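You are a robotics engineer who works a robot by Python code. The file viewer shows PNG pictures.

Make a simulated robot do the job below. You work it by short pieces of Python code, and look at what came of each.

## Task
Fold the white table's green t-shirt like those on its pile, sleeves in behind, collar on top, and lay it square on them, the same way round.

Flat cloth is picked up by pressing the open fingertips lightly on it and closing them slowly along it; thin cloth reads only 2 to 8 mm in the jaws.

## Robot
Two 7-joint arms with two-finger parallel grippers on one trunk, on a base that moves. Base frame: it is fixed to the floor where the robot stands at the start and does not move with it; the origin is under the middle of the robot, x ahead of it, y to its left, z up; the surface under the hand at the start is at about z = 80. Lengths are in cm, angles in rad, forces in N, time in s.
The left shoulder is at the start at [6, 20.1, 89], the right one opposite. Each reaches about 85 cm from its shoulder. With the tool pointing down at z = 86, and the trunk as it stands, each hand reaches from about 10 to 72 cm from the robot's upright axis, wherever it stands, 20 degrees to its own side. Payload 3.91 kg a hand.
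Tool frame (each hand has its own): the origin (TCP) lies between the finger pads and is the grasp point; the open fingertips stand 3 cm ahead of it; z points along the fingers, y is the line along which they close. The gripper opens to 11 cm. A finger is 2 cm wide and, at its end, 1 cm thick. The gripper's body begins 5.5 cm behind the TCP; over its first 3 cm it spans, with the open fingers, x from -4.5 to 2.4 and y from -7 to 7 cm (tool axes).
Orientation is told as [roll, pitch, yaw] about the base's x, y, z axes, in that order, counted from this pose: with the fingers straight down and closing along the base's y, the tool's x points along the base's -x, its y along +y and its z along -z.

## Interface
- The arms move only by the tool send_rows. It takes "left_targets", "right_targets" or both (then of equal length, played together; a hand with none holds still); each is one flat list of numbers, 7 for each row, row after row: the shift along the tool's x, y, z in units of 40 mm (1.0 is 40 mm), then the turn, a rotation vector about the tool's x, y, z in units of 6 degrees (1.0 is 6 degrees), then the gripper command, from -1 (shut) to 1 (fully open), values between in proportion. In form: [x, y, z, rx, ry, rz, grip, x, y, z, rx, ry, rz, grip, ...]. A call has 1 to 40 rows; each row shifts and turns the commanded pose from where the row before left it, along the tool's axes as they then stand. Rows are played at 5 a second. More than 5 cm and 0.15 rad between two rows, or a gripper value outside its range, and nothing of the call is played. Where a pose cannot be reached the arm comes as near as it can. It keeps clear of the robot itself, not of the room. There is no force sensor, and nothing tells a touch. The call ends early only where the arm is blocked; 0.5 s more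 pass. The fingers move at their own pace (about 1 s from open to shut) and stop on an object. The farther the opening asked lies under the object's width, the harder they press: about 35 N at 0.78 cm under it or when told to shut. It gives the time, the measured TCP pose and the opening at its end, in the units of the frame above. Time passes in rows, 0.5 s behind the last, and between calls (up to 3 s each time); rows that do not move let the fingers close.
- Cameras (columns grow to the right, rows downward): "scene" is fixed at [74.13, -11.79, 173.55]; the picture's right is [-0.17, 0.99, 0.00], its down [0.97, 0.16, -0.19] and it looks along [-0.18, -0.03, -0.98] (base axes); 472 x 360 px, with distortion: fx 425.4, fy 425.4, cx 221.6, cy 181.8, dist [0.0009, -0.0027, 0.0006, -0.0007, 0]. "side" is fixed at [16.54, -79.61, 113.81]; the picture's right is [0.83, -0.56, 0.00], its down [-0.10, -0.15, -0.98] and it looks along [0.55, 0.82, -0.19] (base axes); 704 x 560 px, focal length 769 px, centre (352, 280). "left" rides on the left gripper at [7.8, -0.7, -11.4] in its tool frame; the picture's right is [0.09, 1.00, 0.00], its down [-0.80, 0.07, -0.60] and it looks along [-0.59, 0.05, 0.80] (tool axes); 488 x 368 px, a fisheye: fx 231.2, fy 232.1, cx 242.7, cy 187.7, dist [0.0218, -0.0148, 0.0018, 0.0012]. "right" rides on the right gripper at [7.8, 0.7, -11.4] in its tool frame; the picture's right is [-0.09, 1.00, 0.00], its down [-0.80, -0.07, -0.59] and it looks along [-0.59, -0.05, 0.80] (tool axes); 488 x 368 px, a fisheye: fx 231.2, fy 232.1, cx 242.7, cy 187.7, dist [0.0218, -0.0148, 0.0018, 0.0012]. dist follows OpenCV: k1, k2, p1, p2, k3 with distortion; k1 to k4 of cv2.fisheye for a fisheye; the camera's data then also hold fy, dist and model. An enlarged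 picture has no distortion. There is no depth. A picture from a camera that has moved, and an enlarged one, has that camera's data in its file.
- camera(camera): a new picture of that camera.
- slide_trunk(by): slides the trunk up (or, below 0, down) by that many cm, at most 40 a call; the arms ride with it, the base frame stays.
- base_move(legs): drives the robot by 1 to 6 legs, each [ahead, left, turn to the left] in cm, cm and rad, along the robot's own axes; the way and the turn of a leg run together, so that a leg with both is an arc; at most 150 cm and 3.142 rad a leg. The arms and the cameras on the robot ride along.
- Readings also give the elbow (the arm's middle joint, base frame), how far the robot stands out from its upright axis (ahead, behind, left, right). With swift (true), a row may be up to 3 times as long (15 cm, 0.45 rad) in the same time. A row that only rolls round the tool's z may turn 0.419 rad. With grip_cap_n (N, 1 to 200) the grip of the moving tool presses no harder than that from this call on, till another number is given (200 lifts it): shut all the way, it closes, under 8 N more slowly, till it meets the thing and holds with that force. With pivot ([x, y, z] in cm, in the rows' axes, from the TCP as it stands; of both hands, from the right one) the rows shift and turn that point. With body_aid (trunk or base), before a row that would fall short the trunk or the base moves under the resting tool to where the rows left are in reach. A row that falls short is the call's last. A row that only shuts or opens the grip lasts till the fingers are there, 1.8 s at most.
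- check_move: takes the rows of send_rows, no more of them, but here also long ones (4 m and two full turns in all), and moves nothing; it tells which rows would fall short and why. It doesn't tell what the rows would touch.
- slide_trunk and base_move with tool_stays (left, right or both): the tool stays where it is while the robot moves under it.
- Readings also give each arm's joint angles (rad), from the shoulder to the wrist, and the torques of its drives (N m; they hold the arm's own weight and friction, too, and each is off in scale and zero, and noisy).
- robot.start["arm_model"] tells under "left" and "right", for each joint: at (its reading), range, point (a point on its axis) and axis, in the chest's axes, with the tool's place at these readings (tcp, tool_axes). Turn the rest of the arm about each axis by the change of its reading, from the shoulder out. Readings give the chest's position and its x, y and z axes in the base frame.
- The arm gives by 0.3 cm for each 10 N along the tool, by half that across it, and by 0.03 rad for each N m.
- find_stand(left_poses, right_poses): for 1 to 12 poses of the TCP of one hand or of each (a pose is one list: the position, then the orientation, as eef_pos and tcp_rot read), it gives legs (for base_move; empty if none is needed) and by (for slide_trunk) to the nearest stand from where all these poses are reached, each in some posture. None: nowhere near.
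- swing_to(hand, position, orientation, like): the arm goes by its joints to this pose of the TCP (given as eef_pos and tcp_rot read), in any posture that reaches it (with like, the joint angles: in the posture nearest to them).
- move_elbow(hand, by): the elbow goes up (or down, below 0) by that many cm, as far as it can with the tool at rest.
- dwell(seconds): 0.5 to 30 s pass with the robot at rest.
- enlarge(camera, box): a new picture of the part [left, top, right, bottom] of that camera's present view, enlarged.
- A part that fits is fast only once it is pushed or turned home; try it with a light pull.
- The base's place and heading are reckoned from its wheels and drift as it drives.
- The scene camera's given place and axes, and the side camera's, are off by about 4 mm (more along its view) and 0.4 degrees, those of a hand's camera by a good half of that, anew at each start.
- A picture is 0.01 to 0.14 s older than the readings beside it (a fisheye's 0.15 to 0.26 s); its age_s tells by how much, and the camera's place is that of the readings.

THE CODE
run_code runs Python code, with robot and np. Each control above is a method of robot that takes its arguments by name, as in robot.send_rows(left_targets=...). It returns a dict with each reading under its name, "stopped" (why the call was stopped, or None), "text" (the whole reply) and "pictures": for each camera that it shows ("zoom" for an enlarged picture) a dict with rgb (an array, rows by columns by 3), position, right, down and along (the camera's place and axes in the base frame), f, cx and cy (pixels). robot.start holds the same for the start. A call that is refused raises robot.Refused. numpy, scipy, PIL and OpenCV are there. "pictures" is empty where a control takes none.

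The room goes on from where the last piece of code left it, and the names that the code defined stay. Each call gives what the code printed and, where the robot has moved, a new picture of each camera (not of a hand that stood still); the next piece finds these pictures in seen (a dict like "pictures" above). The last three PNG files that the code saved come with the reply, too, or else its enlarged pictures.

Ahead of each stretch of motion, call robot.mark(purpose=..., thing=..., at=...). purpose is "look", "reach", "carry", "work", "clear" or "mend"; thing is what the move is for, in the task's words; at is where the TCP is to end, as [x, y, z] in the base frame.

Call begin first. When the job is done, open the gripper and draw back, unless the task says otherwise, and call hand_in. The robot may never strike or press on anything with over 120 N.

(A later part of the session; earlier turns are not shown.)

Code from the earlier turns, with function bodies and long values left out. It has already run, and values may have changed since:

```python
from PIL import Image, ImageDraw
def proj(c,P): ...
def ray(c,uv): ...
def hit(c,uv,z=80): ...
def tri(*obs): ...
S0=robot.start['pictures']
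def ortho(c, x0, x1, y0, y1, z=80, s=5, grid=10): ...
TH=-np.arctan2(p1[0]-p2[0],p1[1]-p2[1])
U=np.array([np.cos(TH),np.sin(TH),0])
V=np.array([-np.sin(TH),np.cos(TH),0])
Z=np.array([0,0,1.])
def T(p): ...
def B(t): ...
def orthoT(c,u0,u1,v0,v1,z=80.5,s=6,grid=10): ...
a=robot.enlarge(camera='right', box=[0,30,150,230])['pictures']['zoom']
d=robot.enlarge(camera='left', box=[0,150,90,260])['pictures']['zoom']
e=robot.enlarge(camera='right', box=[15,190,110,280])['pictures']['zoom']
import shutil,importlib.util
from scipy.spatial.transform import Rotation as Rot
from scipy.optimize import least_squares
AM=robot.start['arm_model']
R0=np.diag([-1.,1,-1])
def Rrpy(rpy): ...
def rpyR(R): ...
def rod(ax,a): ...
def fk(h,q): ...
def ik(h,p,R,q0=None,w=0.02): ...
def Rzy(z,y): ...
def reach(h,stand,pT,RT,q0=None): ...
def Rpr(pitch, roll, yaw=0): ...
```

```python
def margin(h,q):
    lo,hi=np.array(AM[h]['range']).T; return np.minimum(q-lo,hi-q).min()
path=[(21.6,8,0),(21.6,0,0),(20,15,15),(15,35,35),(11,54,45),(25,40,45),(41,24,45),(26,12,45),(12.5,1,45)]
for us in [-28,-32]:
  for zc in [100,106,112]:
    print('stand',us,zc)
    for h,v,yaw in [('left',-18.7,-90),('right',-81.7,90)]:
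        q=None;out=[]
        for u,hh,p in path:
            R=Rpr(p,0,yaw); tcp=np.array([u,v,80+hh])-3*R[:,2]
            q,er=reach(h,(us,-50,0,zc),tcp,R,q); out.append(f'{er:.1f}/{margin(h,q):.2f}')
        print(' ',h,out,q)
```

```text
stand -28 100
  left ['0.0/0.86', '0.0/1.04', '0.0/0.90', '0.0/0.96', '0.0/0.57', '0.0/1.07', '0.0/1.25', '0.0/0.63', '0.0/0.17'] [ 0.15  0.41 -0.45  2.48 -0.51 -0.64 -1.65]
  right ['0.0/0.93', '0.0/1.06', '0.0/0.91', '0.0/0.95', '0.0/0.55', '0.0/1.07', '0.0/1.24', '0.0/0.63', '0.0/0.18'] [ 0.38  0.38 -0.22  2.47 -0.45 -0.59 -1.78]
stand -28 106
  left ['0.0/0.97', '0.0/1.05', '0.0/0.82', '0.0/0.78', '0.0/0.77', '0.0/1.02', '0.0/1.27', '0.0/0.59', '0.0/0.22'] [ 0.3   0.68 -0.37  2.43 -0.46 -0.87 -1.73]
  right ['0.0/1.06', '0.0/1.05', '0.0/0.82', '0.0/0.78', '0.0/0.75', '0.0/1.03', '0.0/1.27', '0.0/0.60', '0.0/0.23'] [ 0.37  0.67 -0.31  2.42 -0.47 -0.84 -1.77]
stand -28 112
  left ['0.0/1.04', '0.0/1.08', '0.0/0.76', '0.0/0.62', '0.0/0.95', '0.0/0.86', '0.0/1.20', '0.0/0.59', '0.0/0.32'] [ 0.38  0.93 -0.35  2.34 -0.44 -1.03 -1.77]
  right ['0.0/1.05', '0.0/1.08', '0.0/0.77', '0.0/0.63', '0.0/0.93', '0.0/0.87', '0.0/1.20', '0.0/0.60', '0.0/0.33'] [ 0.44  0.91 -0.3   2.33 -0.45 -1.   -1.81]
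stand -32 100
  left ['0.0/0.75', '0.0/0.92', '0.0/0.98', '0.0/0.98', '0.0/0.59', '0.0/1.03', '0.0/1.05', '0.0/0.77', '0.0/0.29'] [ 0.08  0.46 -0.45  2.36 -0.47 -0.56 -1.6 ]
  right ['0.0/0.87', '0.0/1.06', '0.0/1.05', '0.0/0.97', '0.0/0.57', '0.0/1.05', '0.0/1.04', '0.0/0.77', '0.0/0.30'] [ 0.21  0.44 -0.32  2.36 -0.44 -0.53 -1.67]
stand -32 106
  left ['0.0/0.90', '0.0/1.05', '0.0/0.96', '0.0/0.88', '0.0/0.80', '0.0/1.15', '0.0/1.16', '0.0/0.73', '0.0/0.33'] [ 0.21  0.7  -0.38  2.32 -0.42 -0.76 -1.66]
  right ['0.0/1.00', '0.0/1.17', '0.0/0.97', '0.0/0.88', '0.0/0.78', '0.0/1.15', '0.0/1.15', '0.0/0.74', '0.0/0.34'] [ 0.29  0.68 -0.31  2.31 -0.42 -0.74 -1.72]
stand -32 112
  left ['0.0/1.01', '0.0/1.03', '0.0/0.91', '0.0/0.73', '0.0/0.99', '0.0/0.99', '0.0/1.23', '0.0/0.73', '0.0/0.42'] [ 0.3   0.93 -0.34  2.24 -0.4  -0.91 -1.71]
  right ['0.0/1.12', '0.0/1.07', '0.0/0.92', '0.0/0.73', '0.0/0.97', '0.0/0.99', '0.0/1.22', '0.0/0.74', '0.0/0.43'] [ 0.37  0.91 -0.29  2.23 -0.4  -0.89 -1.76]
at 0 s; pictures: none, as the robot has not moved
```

```python
RT2B=rod(Z,TH)
HS=['left','right']
cmd={h:dict(p=np.array(robot.start[h+'_eef_pos']),R=Rrpy(robot.start[h+'_tcp_rot']),g=1.0) for h in HS}
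last=robot.start
def sync(r,hs=HS):
    for h in hs:
        cmd[h]['p']=np.array(r[h+'_eef_pos']); cmd[h]['R']=Rrpy(r[h+'_tcp_rot'])
def tipT(r,h):
    R=Rrpy(r[h+'_tcp_rot']); return T(np.array(r[h+'_eef_pos'])+3*R[:,2])
def show(r):
    print('t',r['time_s'],'stopped',r['stopped'],'chest',T(r['chest position']),'robot',r['robot x, y, heading'],r['stands out'])
    for h in HS:
        R=Rrpy(r[h+'_tcp_rot']); ct=T(cmd[h]['p']+3*cmd[h]['R'][:,2])
        print(' ',h,'tip',tipT(r,h),'cmd',ct,'rot err',np.degrees(Rot.from_matrix(RT2B.T@R@cmd[h]['R'].T@RT2B).as_rotvec()),'w',r[h+'_grip_width'])
        print('     q',r[h+'_joint angles'],'tau',r[h+'_joint torques'],'elbow',T(r[h+'_elbow']))
def leg_to(r,u,v,hd):
    c=np.array(r['chest position']); ax=np.array(r['chest axes'][0]); h0=np.arctan2(ax[1],ax[0])
    d=rod(Z,-h0)@(B([u,v,0])-[c[0],c[1],0]); th=TH+hd-h0
    if abs(th)<1e-6: return [d[0],d[1],0.]
    M=np.array([[np.sin(th),-(1-np.cos(th))],[1-np.cos(th),np.sin(th)]])/th
    a=np.linalg.solve(M,d[:2]); return [float(a[0]),float(a[1]),float(th)]
leg=leg_to(last,-31,-50,0); print(leg)
robot.mark(purpose='reach',thing='green t-shirt',at=[float(x) for x in B([21.6,-18.7,83])])
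r=robot.base_move(legs=[leg]); print(r['text'])
r=robot.slide_trunk(by=15); sync(r); show(r); last=r
```

```text
[16.49909073746902, -14.158023439779296, -0.17197453874863078]
time_s: 2.0
left_eef_pos: [59.74, -17.18, 112.14]
left_tcp_rot: [0.003, 0.005, -0.16]
left_grip_width: 10.99
left_joint angles: [-0.672, 0.546, -0.049, 0.798, -0.283, 2.0, 0.541]
left_joint torques: [-4.28, -8.78, 0.7, -5.79, -0.06, 0.01, 0.0]
left_elbow: [37.9, 1.3, 119.9]
right_eef_pos: [47.95, -56.38, 106.7]
right_tcp_rot: [0.004, 0.005, -0.168]
right_grip_width: 10.99
right_joint angles: [-0.216, 0.084, -0.283, 1.248, -0.332, 1.784, -0.136]
right_joint torques: [-2.36, -5.48, 1.13, -4.55, 0.07, 0.0, -0.01]
right_elbow: [18.7, -47.2, 120.9]
trunk travel left (down, up): [-33.4, 25.6]
robot x, y, heading: [15.43, -15.05, -0.164]
stands out: [50.0, 29.0, 30.0, 42.0]
chest position: [15.36, -15.12, 89.0]
chest axes: [[0.9864, -0.1642, -0.0018], [0.1642, 0.9864, 0.0009], [0.0016, -0.0011, 1.0]]
t 4.4 stopped None chest [-31.05 -49.55 103.97] robot [15.42, -15.04, -0.164] [50.0, 29.0, 30.0, 42.0]
  left tip [ 13.   -43.96 124.08] cmd [ 13.   -43.96 124.08] rot err [ 0. -0. -0.] w 10.99
     q [-0.672, 0.545, -0.045, 0.799, -0.283, 1.998, 0.543] tau [-4.56, -8.59, 0.79, -5.96, -0.08, 0.01, -0.05] elbow [-11.66 -29.53 134.9 ]
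  right tip [  8.07 -84.63 118.66] cmd [  8.07 -84.63 118.66] rot err [-0. -0.  0.] w 10.99
     q [-0.237, 0.082, -0.305, 1.25, -0.33, 1.782, -0.138] tau [-2.67, -4.91, 1.45, -4.58, 0.06, 0.06, -0.02] elbow [-22.3 -80.5 135.9]
at 4 s; pictures: scene, right, left, side
```

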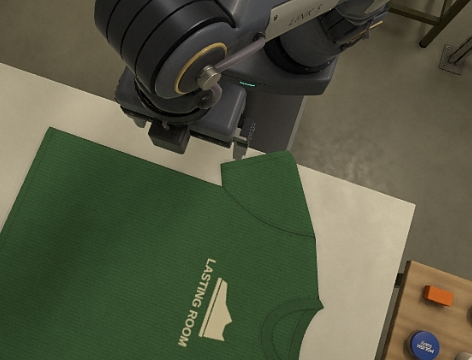

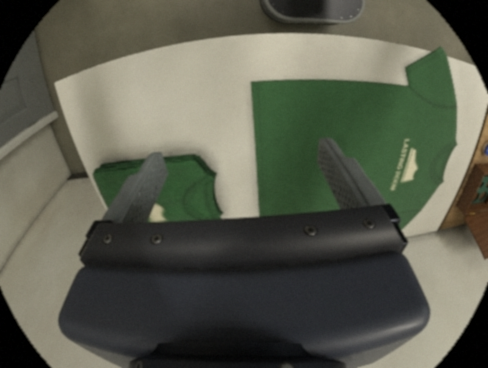

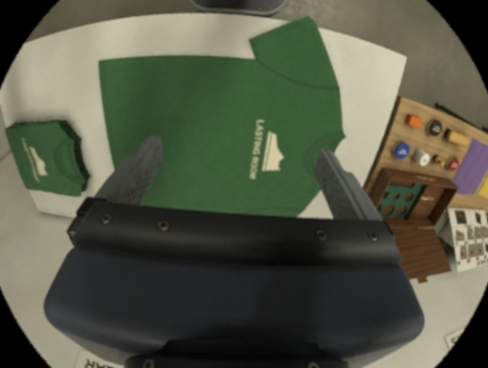

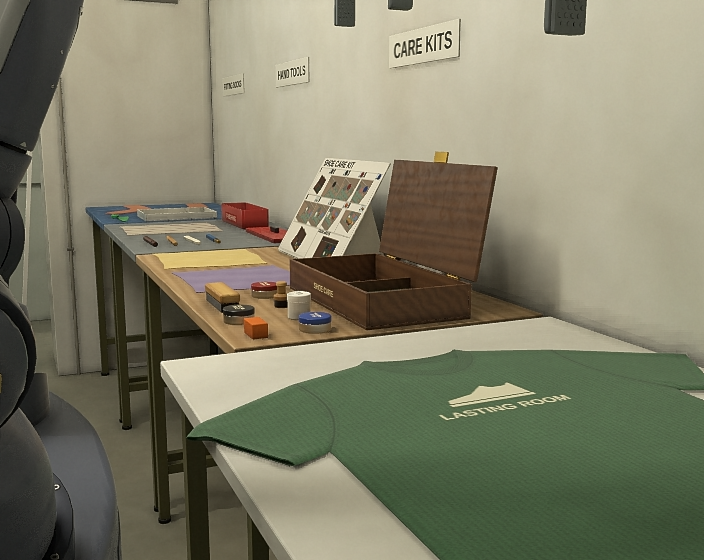

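```python
S1=dict(seen)
z1=robot.enlarge(camera='left', box=[0,105,105,210])['pictures']['zoom']
orthoT(z1,15,70,-145,-80,z=83.7,s=12,grid=5).save('a.png')
orthoT(S1['left'],-20,80,-150,10,z=80.2).save('b.png')
orthoT(S1['right'],-20,80,-150,10,z=80.2).save('c.png')
```

```text
at 4 s; pictures: a.png, b.png, c.png
```

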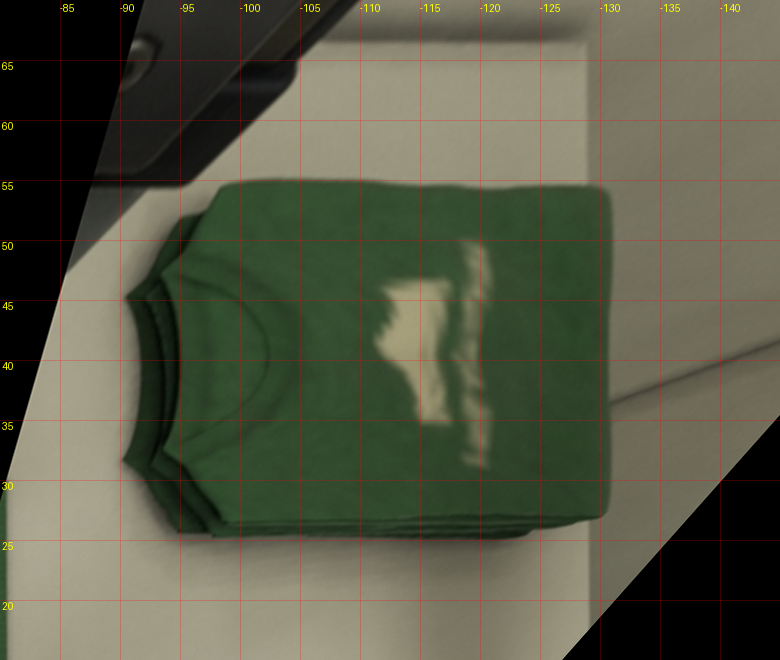

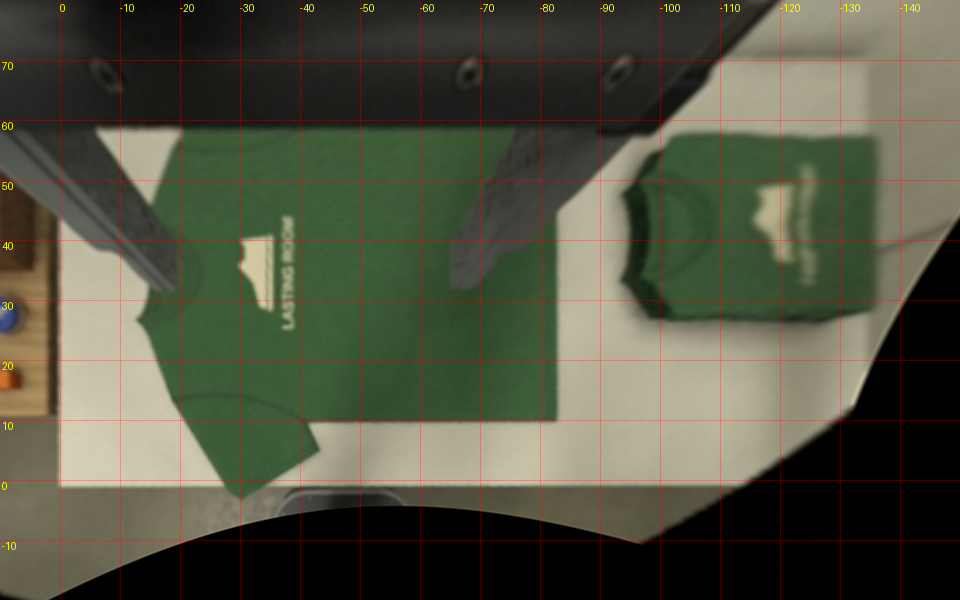

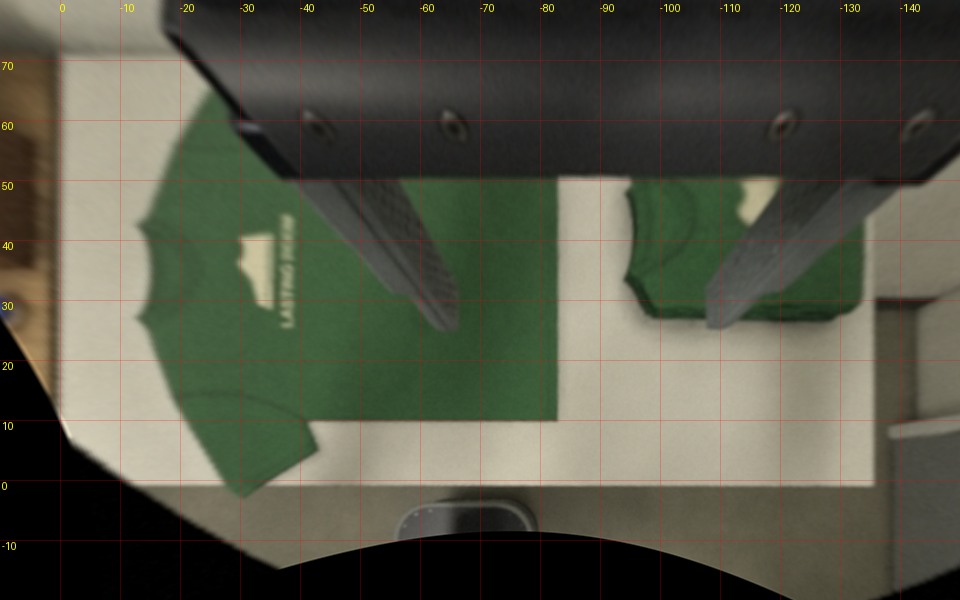

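```python
from scipy.interpolate import CubicSpline, PchipInterpolator
from scipy.spatial.transform import Slerp
def gw(w): return float(np.clip(w/5.5-1,-1,1))
def cur(h):
    c=cmd[h]; return T(c['p']+3*c['R'][:,2]), RT2B.T@c['R'], c['g']
def ease(n,kind='both'):
    t=np.arange(1,n+1)/n
    if kind=='both': return (1-np.cos(np.pi*t))/2*0.7+0.3*t
    if kind=='lin': return t
def plan(wps,n,kind='both'):
    # wps: {hand:[(tipT,R_T,grip),...]}; smooth path through the waypoints, shared parameter
    pts={h:[cur(h)]+list(w) for h,w in wps.items()}
    m=len(next(iter(pts.values())))
    seg=np.array([max(max(np.linalg.norm(np.array(P[i+1][0])-P[i][0]),25*Rot.from_matrix(P[i+1][1]@P[i][1].T).magnitude(),1e-3) for P in pts.values()) for i in range(m-1)])
    k=np.r_[0,np.cumsum(seg)]/seg.sum(); s=np.clip(ease(n,kind),0,1); out={}
    for h,P in pts.items():
        pos=PchipInterpolator(k,np.array([p[0] for p in P],float))(s)
        k2=k.copy();k2[-1]=1.0
        Rs=Slerp(k2,Rot.from_matrix([p[1] for p in P]))(s).as_matrix()
        g=np.interp(s,k,[p[2] for p in P])
        out[h]=list(zip(pos,Rs,g))
    return out
def rows_of(h,poses):
    p,R=cmd[h]['p'].copy(),cmd[h]['R'].copy(); rows=[]
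    for t,Rt,g in poses:
        Rn=RT2B@Rt; pn=B(t)-3*Rn[:,2]
        rows+=list(R.T@(pn-p)/4)+list(Rot.from_matrix(R.T@Rn).as_rotvec()/np.radians(6))+[g]
        p,R=pn,Rn
    return [float(x) for x in rows],dict(p=p,R=R,g=float(poses[-1][2]))
def check(pl):
    return robot.check_move(**{h+'_targets':rows_of(h,P)[0] for h,P in pl.items()})['text']
def go(pl,quiet=False,**kw):
    global last
    rr={h:rows_of(h,P) for h,P in pl.items()}
    r=robot.send_rows(**{h+'_targets':v[0] for h,v in rr.items()},**kw)
    for h,v in rr.items(): cmd[h]=v[1]
    last=r
    if not quiet or r['stopped']: show(r)
    if r['stopped']: print(r['text'])
    return r
def endat(pl,h='left'):
    t,R,g=pl[h][-1]; return [round(float(x),1) for x in B(np.array(t)-3*R[:,2])]
RL=Rpr(0,0,-90);RR=Rpr(0,0,90)
pl=plan({'left':[((20.9,-18.2,86),RL,gw(5.6))],'right':[((20.9,-81.2,86),RR,gw(5.6))]},18)
print(check(pl))
```

```text
every row is in reach
at 4 s; pictures: scene, side
```

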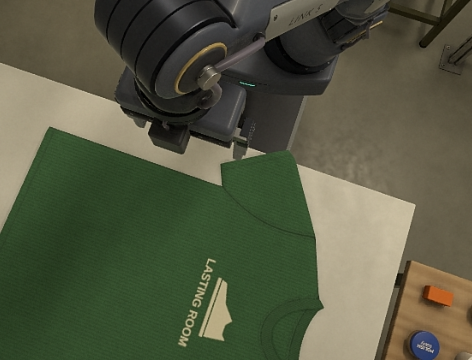

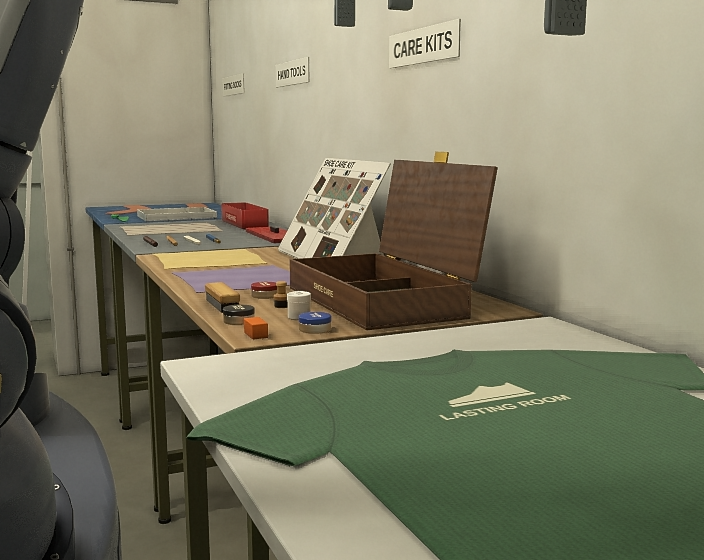

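```python
robot.mark(purpose='reach',thing='green t-shirt',at=endat(pl))
r=go(pl)
```

```text
t 9.7 stopped None chest [-30.98 -49.47 103.97] robot [15.42, -15.03, -0.164] [58.0, 29.0, 41.0, 42.0]
  left tip [ 20.87 -18.13  86.07] cmd [ 20.9 -18.2  86. ] rot err [ 0.29 -0.12 -0.24] w 5.59
     q [0.209, 0.667, 0.052, 1.501, -0.471, 0.962, -1.482] tau [-5.62, -13.21, 2.18, -4.84, -0.08, -0.11, 0.02] elbow [ -4.98 -15.98 127.5 ]
  right tip [ 20.8  -81.18  86.11] cmd [ 20.9 -81.2  86. ] rot err [-0.    0.    0.24] w 5.59
     q [0.126, 0.656, -0.113, 1.506, -0.342, 0.934, -1.583] tau [-4.16, -13.96, 1.12, -3.53, 0.01, -0.07, -0.01] elbow [ -4.54 -81.07 128.3 ]
at 10 s; pictures: scene, right, left, side
```

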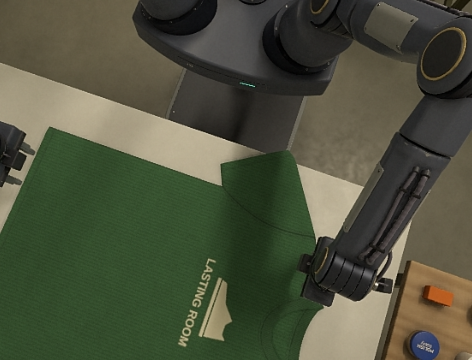

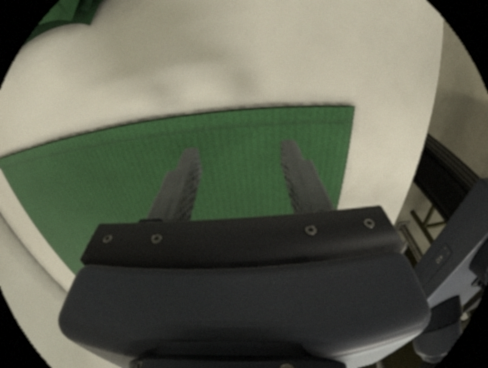

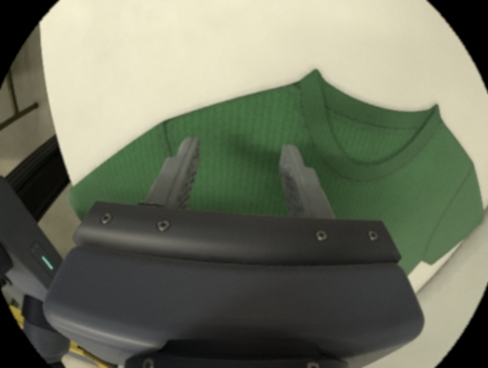

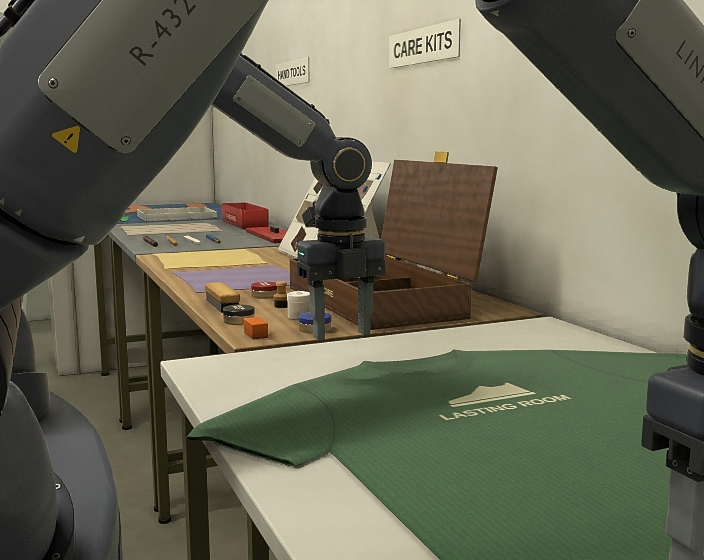

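```python
S2=dict(seen)
zl=robot.enlarge(camera='left', box=[130,40,360,230])['pictures']['zoom']
zr=robot.enlarge(camera='right', box=[170,60,400,230])['pictures']['zoom']
orthoT(S2['left'],0,50,-35,0,z=80.3,s=16,grid=5).save('a.png')
orthoT(S2['right'],0,50,-100,-65,z=80.3,s=16,grid=5).save('b.png')
Image.fromarray(zr['rgb']).save('c.png')
print('hem corner',[ (T(p),e) for p,e in [tri((S2['right'],(354,106)),(S1['right'],(251,81)),(S1['left'],(99,60)))]])
print('collar tip',[ (T(p),e) for p,e in [tri((S2['left'],(317,68)),(S1['left'],(345,135)),(S1['right'],(457,144)))]])
```

```text
hem corner [(array([  9.83, -82.62,  79.94]), [array([ 0.4, -0.8]), array([ 0.3, -0.1]), array([-0. ,  0.2])])]
collar tip [(array([ 26.89, -12.2 ,  79.68]), [array([-1.2,  1.7]), array([0.8, 1.6]), array([-0.4, -1. ])])]
at 10 s; pictures: a.png, b.png, c.png
```

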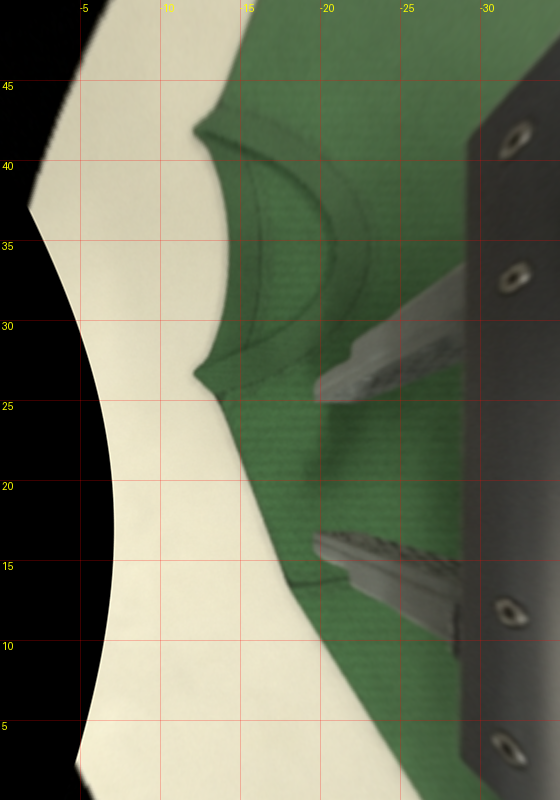

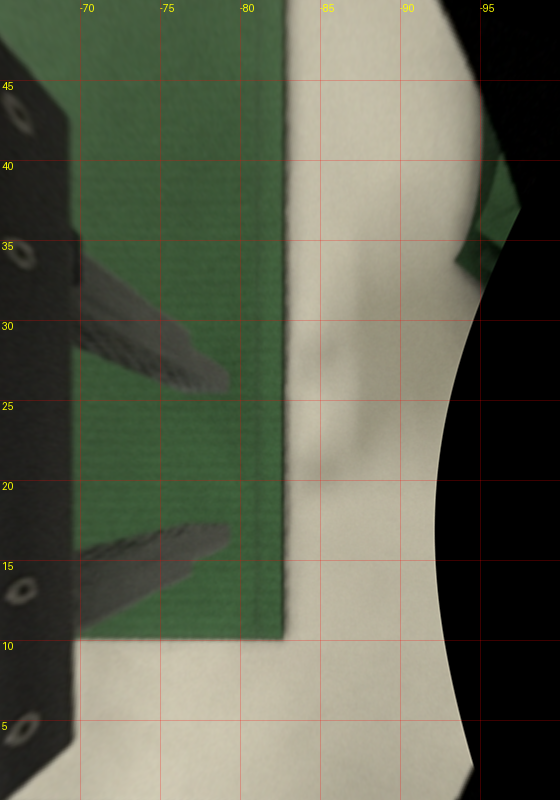

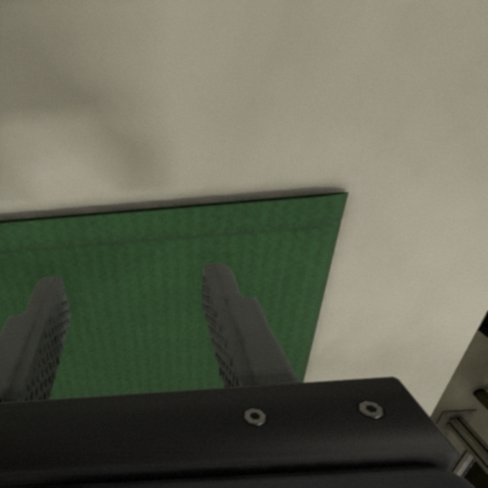

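```python
PL=np.array([20.8,-17.7]);PR=np.array([21.0,-81.2])
pl=plan({'left':[((*PL,80.6),RL,gw(5.6))],'right':[((*PR,80.6),RR,gw(5.6))]},6)
robot.mark(purpose='reach',thing='green t-shirt',at=endat(pl))
r=go(pl)
pl=plan({'left':[((*PL,80.1),RL,gw(5.6))],'right':[((*PR,80.1),RR,gw(5.6))]},2)
r=go(pl)
zr=robot.enlarge(camera='right', box=[170,90,330,210])['pictures']['zoom']
zl=robot.enlarge(camera='side', box=[280,340,400,420])['pictures']['zoom']
```

```text
t 11.3 stopped None chest [-30.96 -49.46 103.97] robot [15.42, -15.03, -0.164] [58.0, 29.0, 42.0, 42.0]
  left tip [ 20.72 -17.61  80.69] cmd [ 20.8 -17.7  80.6] rot err [ 0.29 -0.12 -0.24] w 5.59
     q [0.243, 0.763, 0.03, 1.517, -0.499, 0.841, -1.473] tau [-5.72, -13.72, 1.76, -4.05, -0.2, -0.18, 0.08] elbow [ -2.83 -15.51 125.  ]
  right tip [ 20.88 -81.22  80.68] cmd [ 21.  -81.2  80.6] rot err [-0.    0.11  0.24] w 5.59
     q [0.161, 0.759, -0.12, 1.518, -0.356, 0.813, -1.573] tau [-4.44, -14.29, 0.9, -3.35, 0.02, -0.02, -0.05] elbow [ -2.05 -81.35 125.8 ]
t 12.3 stopped None chest [-31.   -49.46 103.98] robot [15.42, -15.03, -0.164] [58.0, 29.0, 42.0, 42.0]
  left tip [ 20.74 -17.57  80.24] cmd [ 20.8 -17.7  80.1] rot err [ 0.29 -0.17 -0.24] w 5.59
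     q [0.246, 0.771, 0.028, 1.515, -0.503, 0.831, -1.471] tau [-5.28, -13.34, 1.95, -4.01, -0.15, -0.14, -0.05] elbow [ -2.63 -15.47 124.8 ]
  right tip [ 20.92 -81.14  80.31] cmd [ 21.  -81.2  80.1] rot err [-0.    0.11  0.24] w 5.59
     q [0.161, 0.768, -0.12, 1.517, -0.358, 0.805, -1.569] tau [-4.31, -12.98, 0.76, -3.01, 0.02, -0.03, 0.03] elbow [ -1.76 -81.28 125.5 ]
at 12 s; pictures: scene, right, left, side, 024_zoom.png, 025_zoom.png
```

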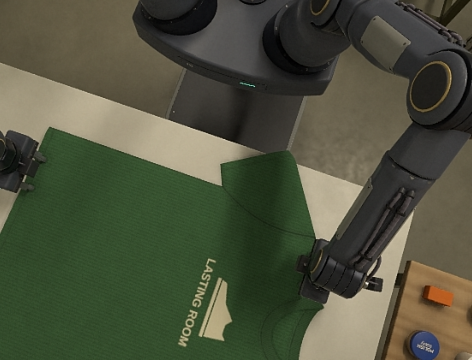

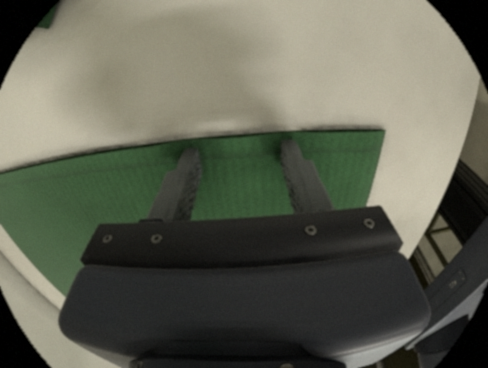

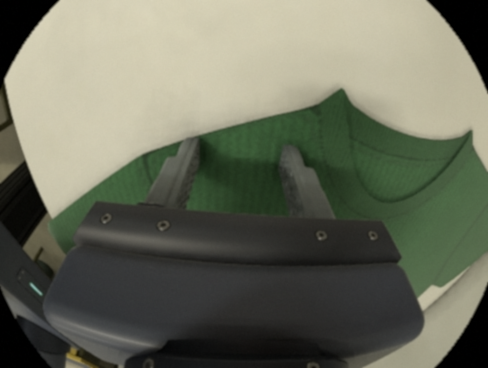

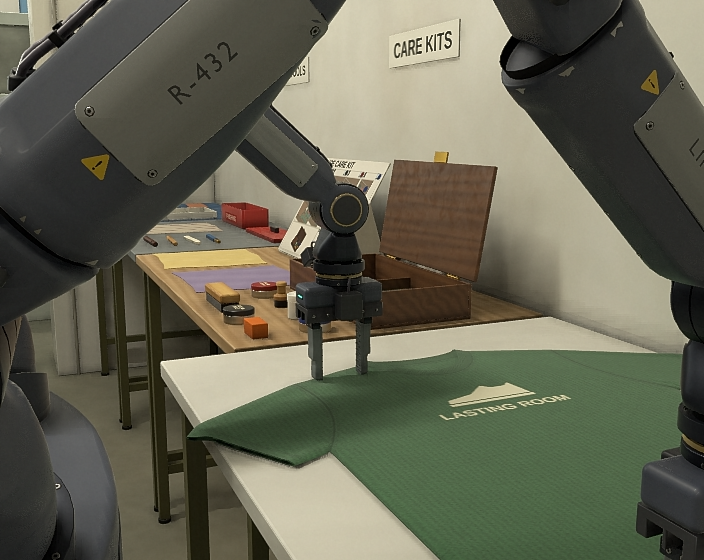

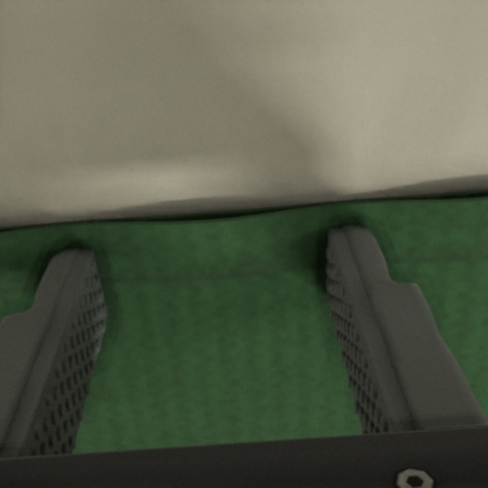

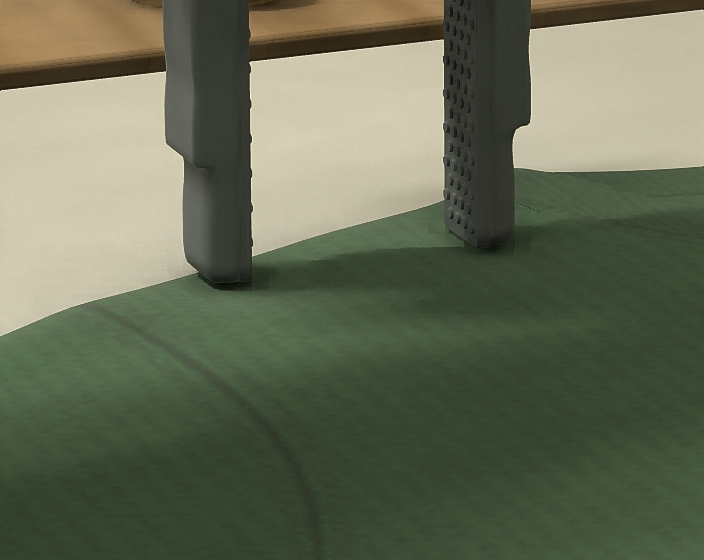

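```python
pl=plan({'left':[((*PL,79.9),RL,gw(5.6))],'right':[((*PR,79.95),RR,gw(5.6))]},1)
robot.mark(purpose='work',thing='green t-shirt',at=endat(pl))
for h,P in pl.items():
    t,R,g=P[-1]
    P+= [(t,R,gw(w)) for w in np.linspace(5.6,0,15)[1:]]+[(t,R,-1.)]*2
r=go(pl)
zr=robot.enlarge(camera='right', box=[170,80,330,210])['pictures']['zoom']
zl=robot.enlarge(camera='left', box=[160,80,320,210])['pictures']['zoom']
zs=robot.enlarge(camera='side', box=[260,330,420,440])['pictures']['zoom']
```

```text
t 17.5 stopped None chest [-31.03 -49.46 103.98] robot [15.42, -15.03, -0.164] [58.0, 29.0, 42.0, 42.0]
  left tip [ 20.75 -17.61  80.17] cmd [ 20.8 -17.7  79.9] rot err [ 0.11 -0.29  0.04] w 0.5
     q [0.248, 0.773, 0.03, 1.515, -0.499, 0.829, -1.471] tau [-4.72, -12.08, 0.77, -3.26, -0.25, 0.03, 0.08] elbow [ -2.55 -15.36 124.7 ]
  right tip [ 20.94 -81.13  80.3 ] cmd [ 21.   -81.2   79.95] rot err [ 0.29 -0.17  0.12] w 0.58
     q [0.166, 0.768, -0.117, 1.518, -0.356, 0.799, -1.573] tau [-3.45, -12.03, 0.16, -2.3, -0.08, 0.06, 0.05] elbow [ -1.84 -81.41 125.49]
at 18 s; pictures: scene, right, left, side, 028_zoom.png, 029_zoom.png, 030_zoom.png
```

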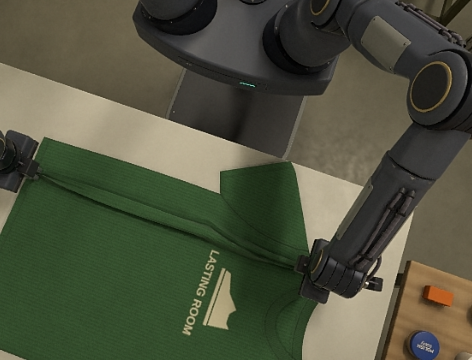

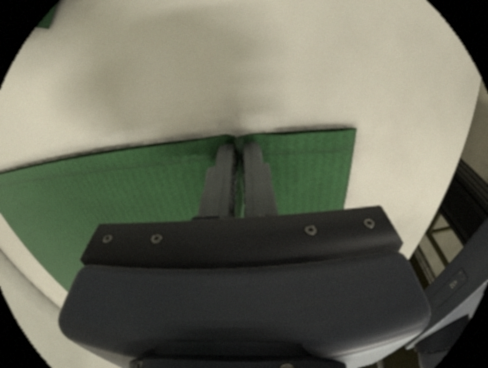

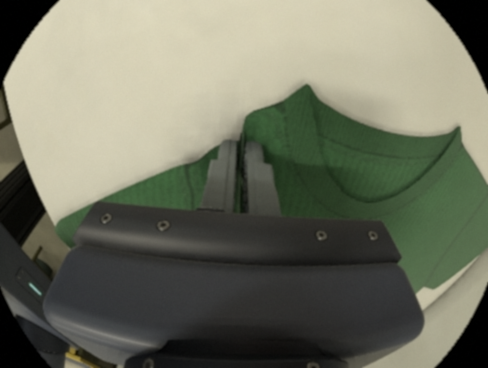

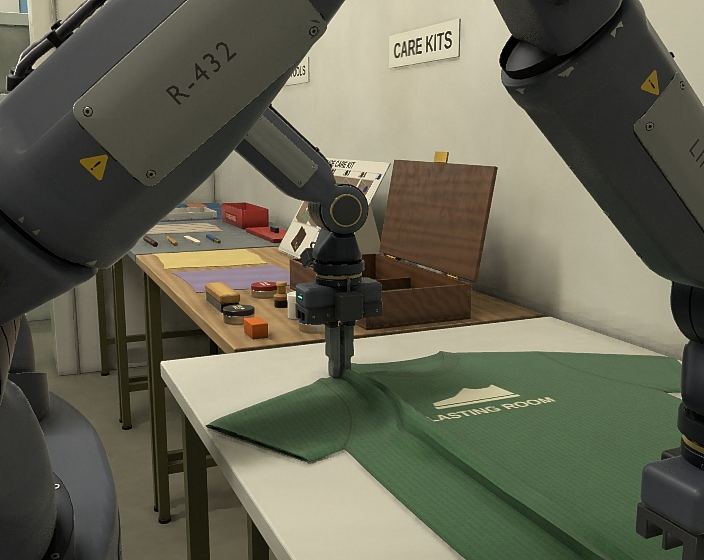

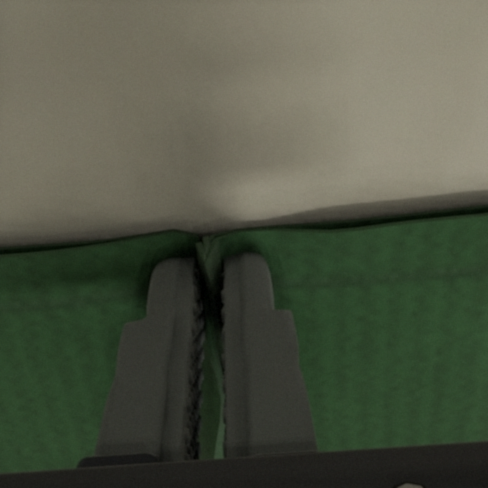

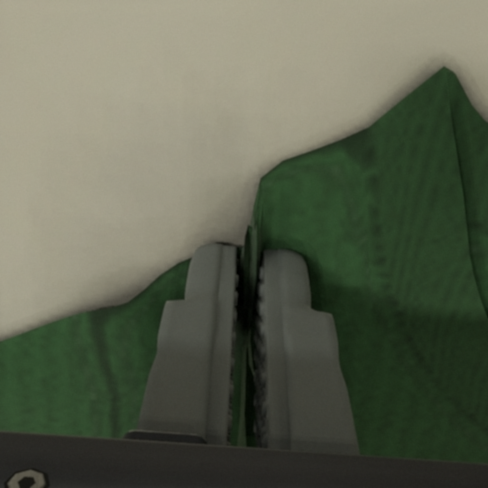

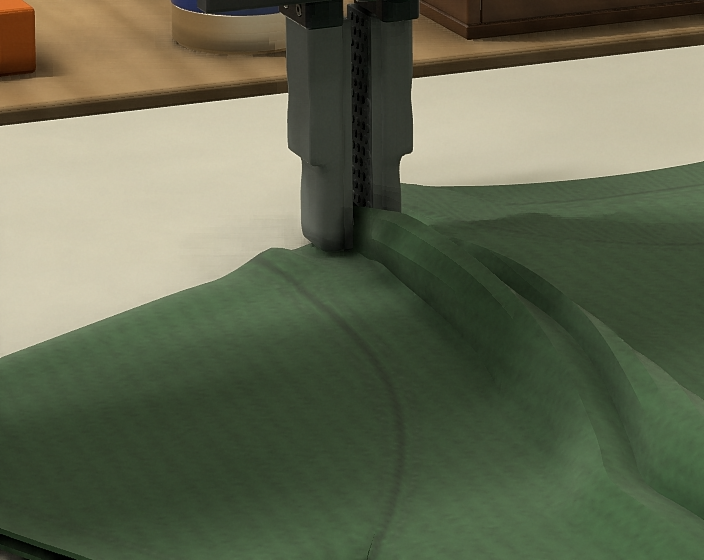

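```python
VL,VR=-17.5,-81.4
pl=plan({'left':[((20.8,-17.7,83),RL,-1),((20.5,VL,92),Rpr(8,0,-90),-1)],'right':[((21,-81.2,83),RR,-1),((20.5,VR,92),Rpr(8,0,90),-1)]},9)
robot.mark(purpose='work',thing='green t-shirt',at=endat(pl))
r=go(pl)
zr=robot.enlarge(camera='right', box=[140,60,360,220])['pictures']['zoom']
```

```text
t 19.8 stopped None chest [-31.   -49.47 103.97] robot [15.42, -15.03, -0.164] [56.0, 29.0, 42.0, 42.0]
  left tip [ 20.48 -17.45  92.18] cmd [ 20.5 -17.5  92. ] rot err [-0.17  0.09 -0.13] w 0.5
     q [0.225, 0.483, 0.087, 1.592, -0.454, 0.916, -1.504] tau [-4.79, -11.62, 1.92, -5.8, -0.31, -0.21, 0.06] elbow [-10.11 -15.66 130.9 ]
  right tip [ 20.41 -81.31  92.12] cmd [ 20.5 -81.4  92. ] rot err [0.11 0.32 0.07] w 0.58
     q [0.112, 0.473, -0.087, 1.604, -0.354, 0.892, -1.573] tau [-3.53, -12.0, 1.15, -4.1, -0.02, -0.07, -0.02] elbow [ -9.66 -81.35 131.7 ]
at 20 s; pictures: scene, right, left, side, 033_zoom.png
```

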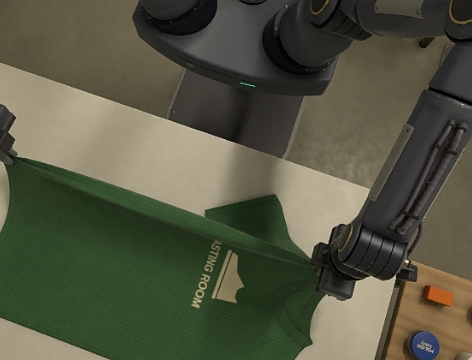

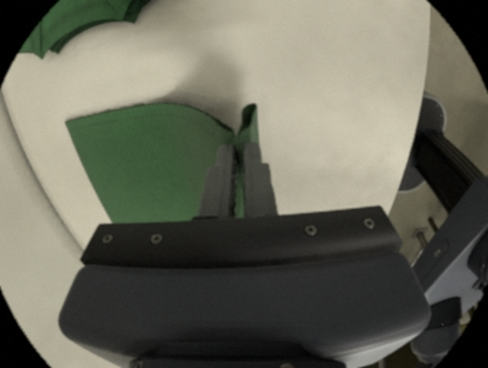

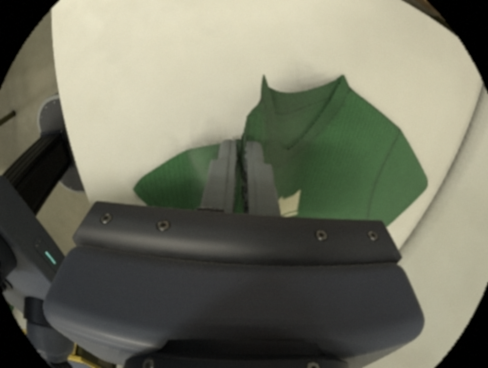

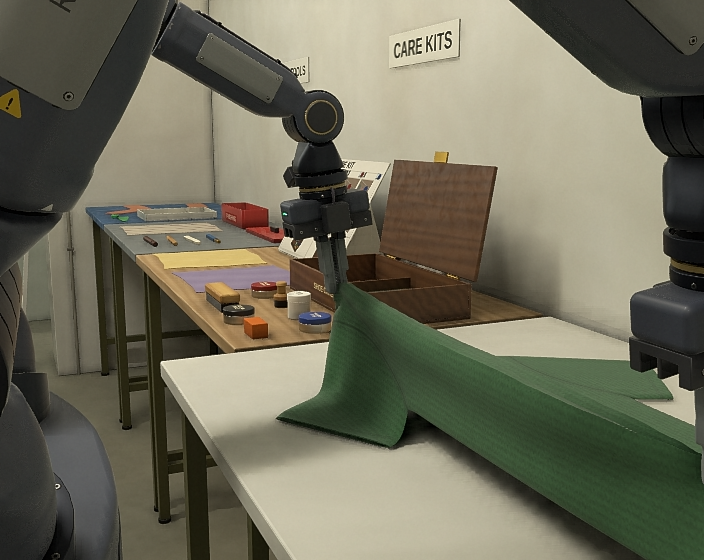

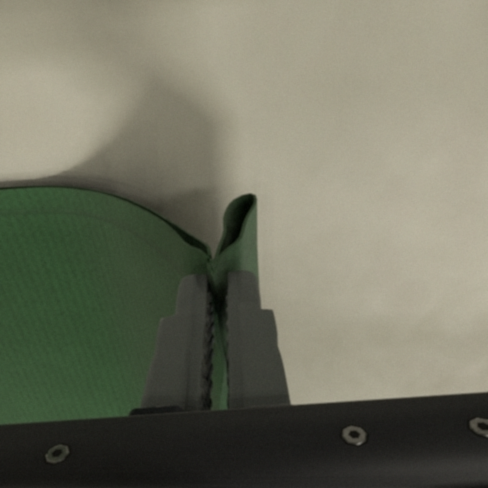

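```python
VL,VR=-17.3,-81.6
def both(u,h,p,g=-1,dl=(0,0,0),dr=(0,0,0)):
    return {'left':(np.array([u,VL,80+h])+dl,Rpr(p,0,-90),g),'right':(np.array([u,VR,80+h])+dr,Rpr(p,0,90),g)}
def path2(*w): return {h:[x[h] for x in w] for h in HS}
pl=plan(path2(both(18,32,22),both(11,54,35)),20)
print(check(pl))
robot.mark(purpose='work',thing='green t-shirt',at=endat(pl))
r=go(pl)
```

```text
every row is in reach
t 24.9 stopped None chest [-31.13 -49.47 103.97] robot [15.42, -15.03, -0.164] [44.0, 29.0, 42.0, 42.0]
  left tip [ 10.95 -17.25 134.12] cmd [ 11.  -17.3 134. ] rot err [-0.17  0.28 -0.13] w 0.5
     q [0.063, -0.08, 0.264, 1.075, -0.375, 1.573, -1.595] tau [-1.16, -4.25, 0.97, -5.75, -0.4, -0.95, -0.03] elbow [-28.2  -17.88 135.7 ]
  right tip [ 10.87 -81.45 134.16] cmd [ 11.  -81.6 134. ] rot err [-0.17  0.28  0.24] w 0.55
     q [-0.101, -0.093, 0.122, 1.086, -0.407, 1.581, -1.578] tau [-1.21, -3.81, 0.97, -4.42, -0.17, -0.51, -0.06] elbow [-28.13 -81.41 135.5 ]
at 25 s; pictures: scene, right, left, side
```

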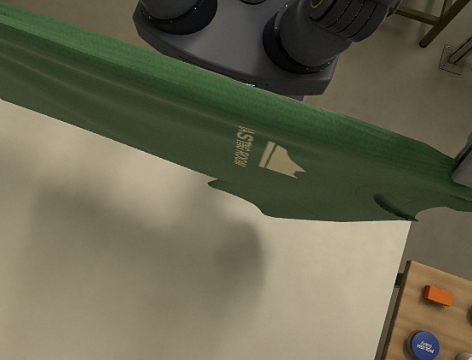

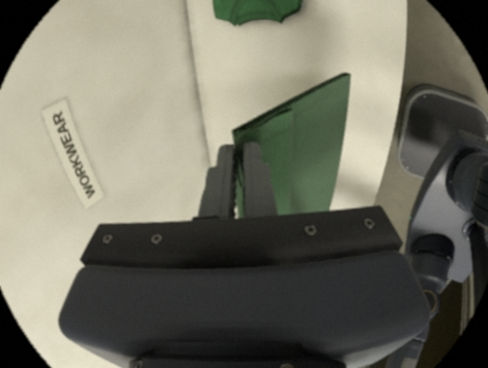

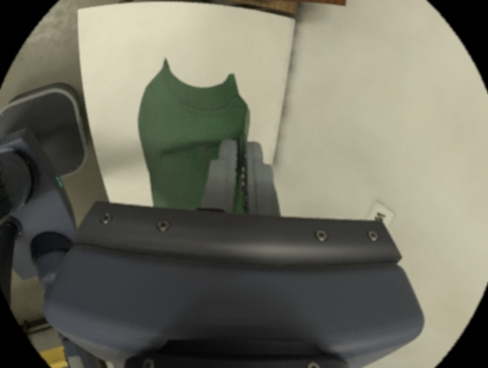

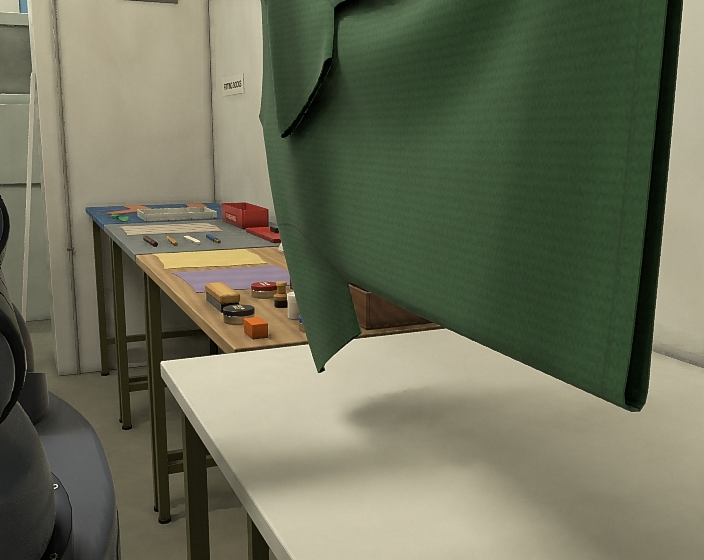

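```python
S3=dict(seen)
def hitU(c,uv,u):
    w=ray(c,uv); return T(c['position']+w*(u-T(c['position'])[0])/(w@U))
def hitV(c,uv,v):
    w=ray(c,uv); return T(c['position']+w*(v-T(c['position'])[1])/(w@V))
for n,uv in [('far hem corner',(637,411)),('far pit',(350,284)),('far cuff lo',(360,334)),('far cuff hi',(322,372)),('near cuff hi',(283,137)),('near cuff lo',(332,58)),('near pit',(335,6))]:
    print(n,hitU(S3['side'],uv,12),hitU(S3['side'],uv,10.5))
print([ (T(p),e) for p,e in [tri((S3['side'],(637,411)),(S3['right'],(348,73)))]])
print([ (T(p),e) for p,e in [tri((S3['side'],(360,334)),(S3['scene'],(208,183)))]])
print([ (T(p),e) for p,e in [tri((S3['side'],(322,372)),(S3['scene'],(263,213)))]])
z=robot.enlarge(camera='right', box=[215,50,365,200])['pictures']['zoom']
z=robot.enlarge(camera='left', box=[110,45,280,215])['pictures']['zoom']
```

```text
far hem corner [ 12.   -82.43  98.76] [ 10.5  -83.91  99.49]
far pit [ 12.   -43.33  98.93] [ 10.5  -46.71  99.65]
far cuff lo [ 12.   -45.77  94.31] [ 10.5  -49.03  95.26]
far cuff hi [ 12.   -35.54  87.43] [ 10.5  -39.3   88.71]
near cuff hi [ 12.   -23.45 113.42] [ 10.5  -27.8  113.44]
near cuff lo [ 12.   -38.9  121.29] [ 10.5  -42.49 120.93]
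near pit [ 12.   -39.72 126.16] [ 10.5  -43.28 125.56]
[(array([ 10.88, -82.96,  99.15]), [array([-8. , -0.7]), array([-1.4, -1.7])])]
[(array([ 13.04, -43.61,  93.68]), [array([0.5, 0. ]), array([ 0.2, -0.2])])]
[(array([ 13.81, -31.42,  85.98]), [array([1.4, 0.2]), array([ 0.5, -0.6])])]
at 26 s; pictures: 038_zoom.png, 039_zoom.png
```

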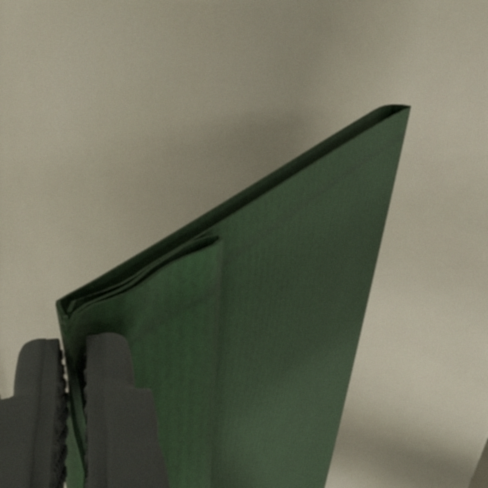

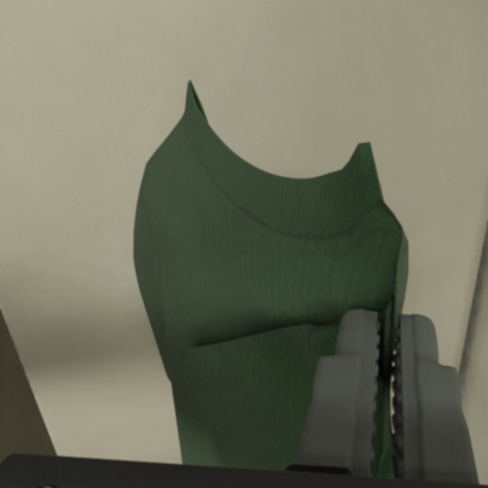

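```python
pl=plan(path2(both(12,49,35),both(19,44,35),both(29,35,35),both(39.5,24,35)),24)
print(check(pl))
robot.mark(purpose='work',thing='green t-shirt',at=endat(pl))
r=go(pl)
z=robot.enlarge(camera='right', box=[215,40,385,210])['pictures']['zoom']
```

```text
every row is in reach
t 31.3 stopped None chest [-30.96 -49.46 103.97] robot [15.42, -15.03, -0.164] [72.0, 29.0, 42.0, 43.0]
  left tip [ 39.46 -17.23 104.12] cmd [ 39.5 -17.3 104. ] rot err [ 0.11  0.22 -0.13] w 0.5
     q [0.148, 0.653, 0.122, 1.065, -0.433, 0.813, -1.567] tau [-5.38, -15.47, 1.66, -7.1, -0.32, -0.88, 0.03] elbow [ -5.09 -17.12 128.2 ]
  right tip [ 39.39 -81.46 104.12] cmd [ 39.5 -81.6 104. ] rot err [-0.17  0.22  0.24] w 0.55
     q [0.087, 0.635, -0.012, 1.084, -0.319, 0.789, -1.623] tau [-4.12, -15.69, 1.15, -5.27, -0.03, -0.5, -0.08] elbow [ -5.05 -80.44 129.  ]
at 31 s; pictures: scene, right, left, side, 042_zoom.png
```

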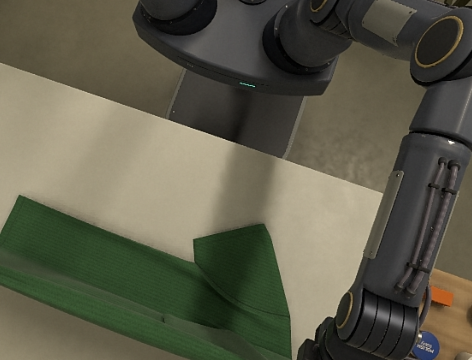

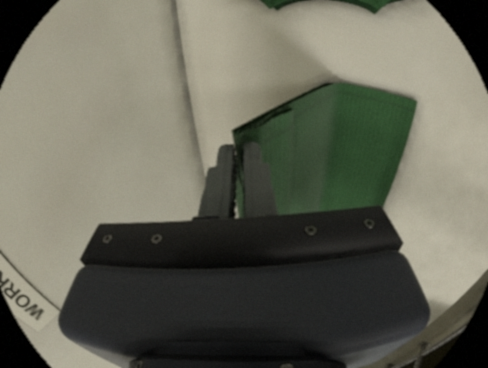

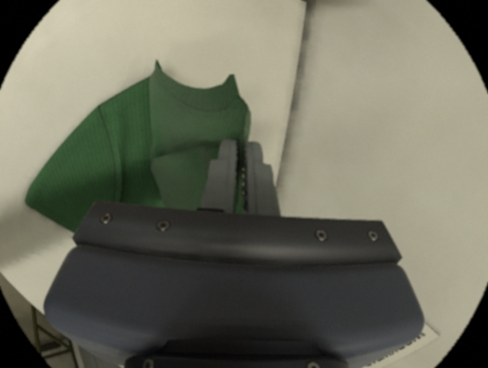

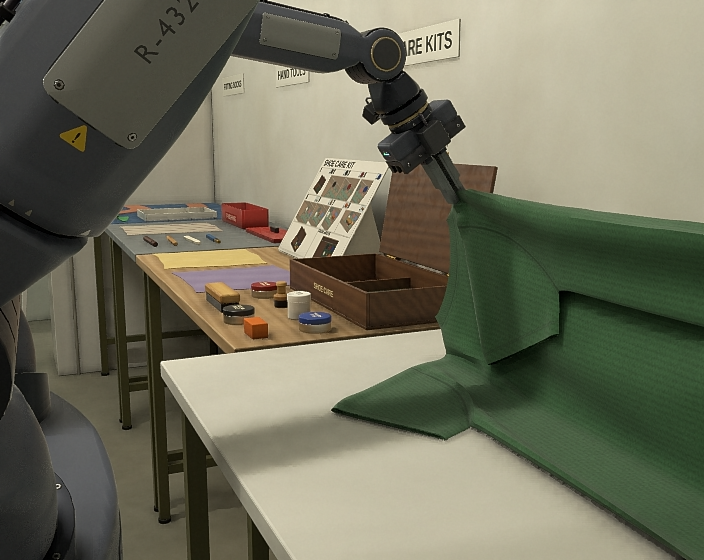

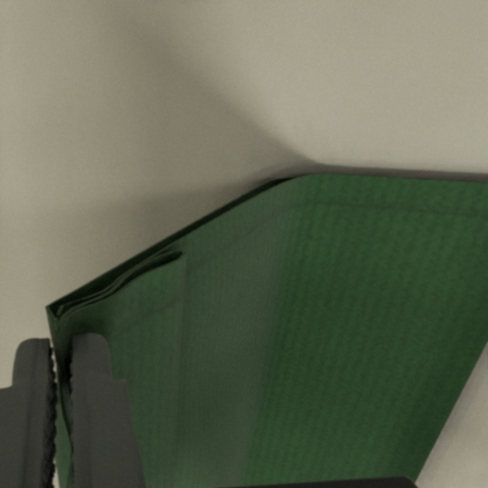

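```python
S4=dict(seen)
orthoT(S4['scene'],0,55,-95,-5,z=80.3,s=10,grid=5).save('a.png')
orthoT(S4['right'],0,55,-95,-5,z=80.2,s=10,grid=5).save('b.png')
print('hem corner scene',T(hit(S4['scene'],(19,194),80.3)),'right',T(hit(S4['right'],(417,100),80.2)))
print('pit scene',T(hit(S4['scene'],(195,262),80.3)))
for uv in [(488,181),(400,176),(320,173),(290,178),(250,196),(200,222),(130,262),(47,306)]: print(uv,hitV(z,uv,-82.8))
print('near flap',hitV(z,(182,252),-82.8))
for n,uv in [('near cuff hi',(488,366)),('near cuff lo',(558,335)),('near pit',(560,291))]:
    print(n,hitU(S4['side'],uv,39),hitU(S4['side'],uv,38))
```

```text
hem corner scene [ 27.13 -83.55  80.3 ] right [ 26.52 -82.42  80.2 ]
pit scene [ 28.09 -41.66  80.3 ]
(488, 181) [ 29.59 -82.8   81.88]
(400, 176) [ 33.44 -82.8   81.19]
(320, 173) [ 37.54 -82.8   80.89]
(290, 178) [ 38.77 -82.8   82.5 ]
(250, 196) [ 39.47 -82.8   87.2 ]
(200, 222) [ 39.95 -82.8   92.56]
(130, 262) [ 40.23 -82.8   98.59]
(47, 306) [ 40.65 -82.8  103.41]
near flap [ 38.89 -82.8   96.82]
near cuff hi [ 39.   -28.69  82.81] [ 38.   -30.14  83.34]
near cuff lo [ 39.   -42.76  90.56] [ 38.   -43.97  90.97]
near pit [ 39.   -42.71  95.83] [ 38.   -43.93  96.15]
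at 31 s; pictures: a.png, b.png
```

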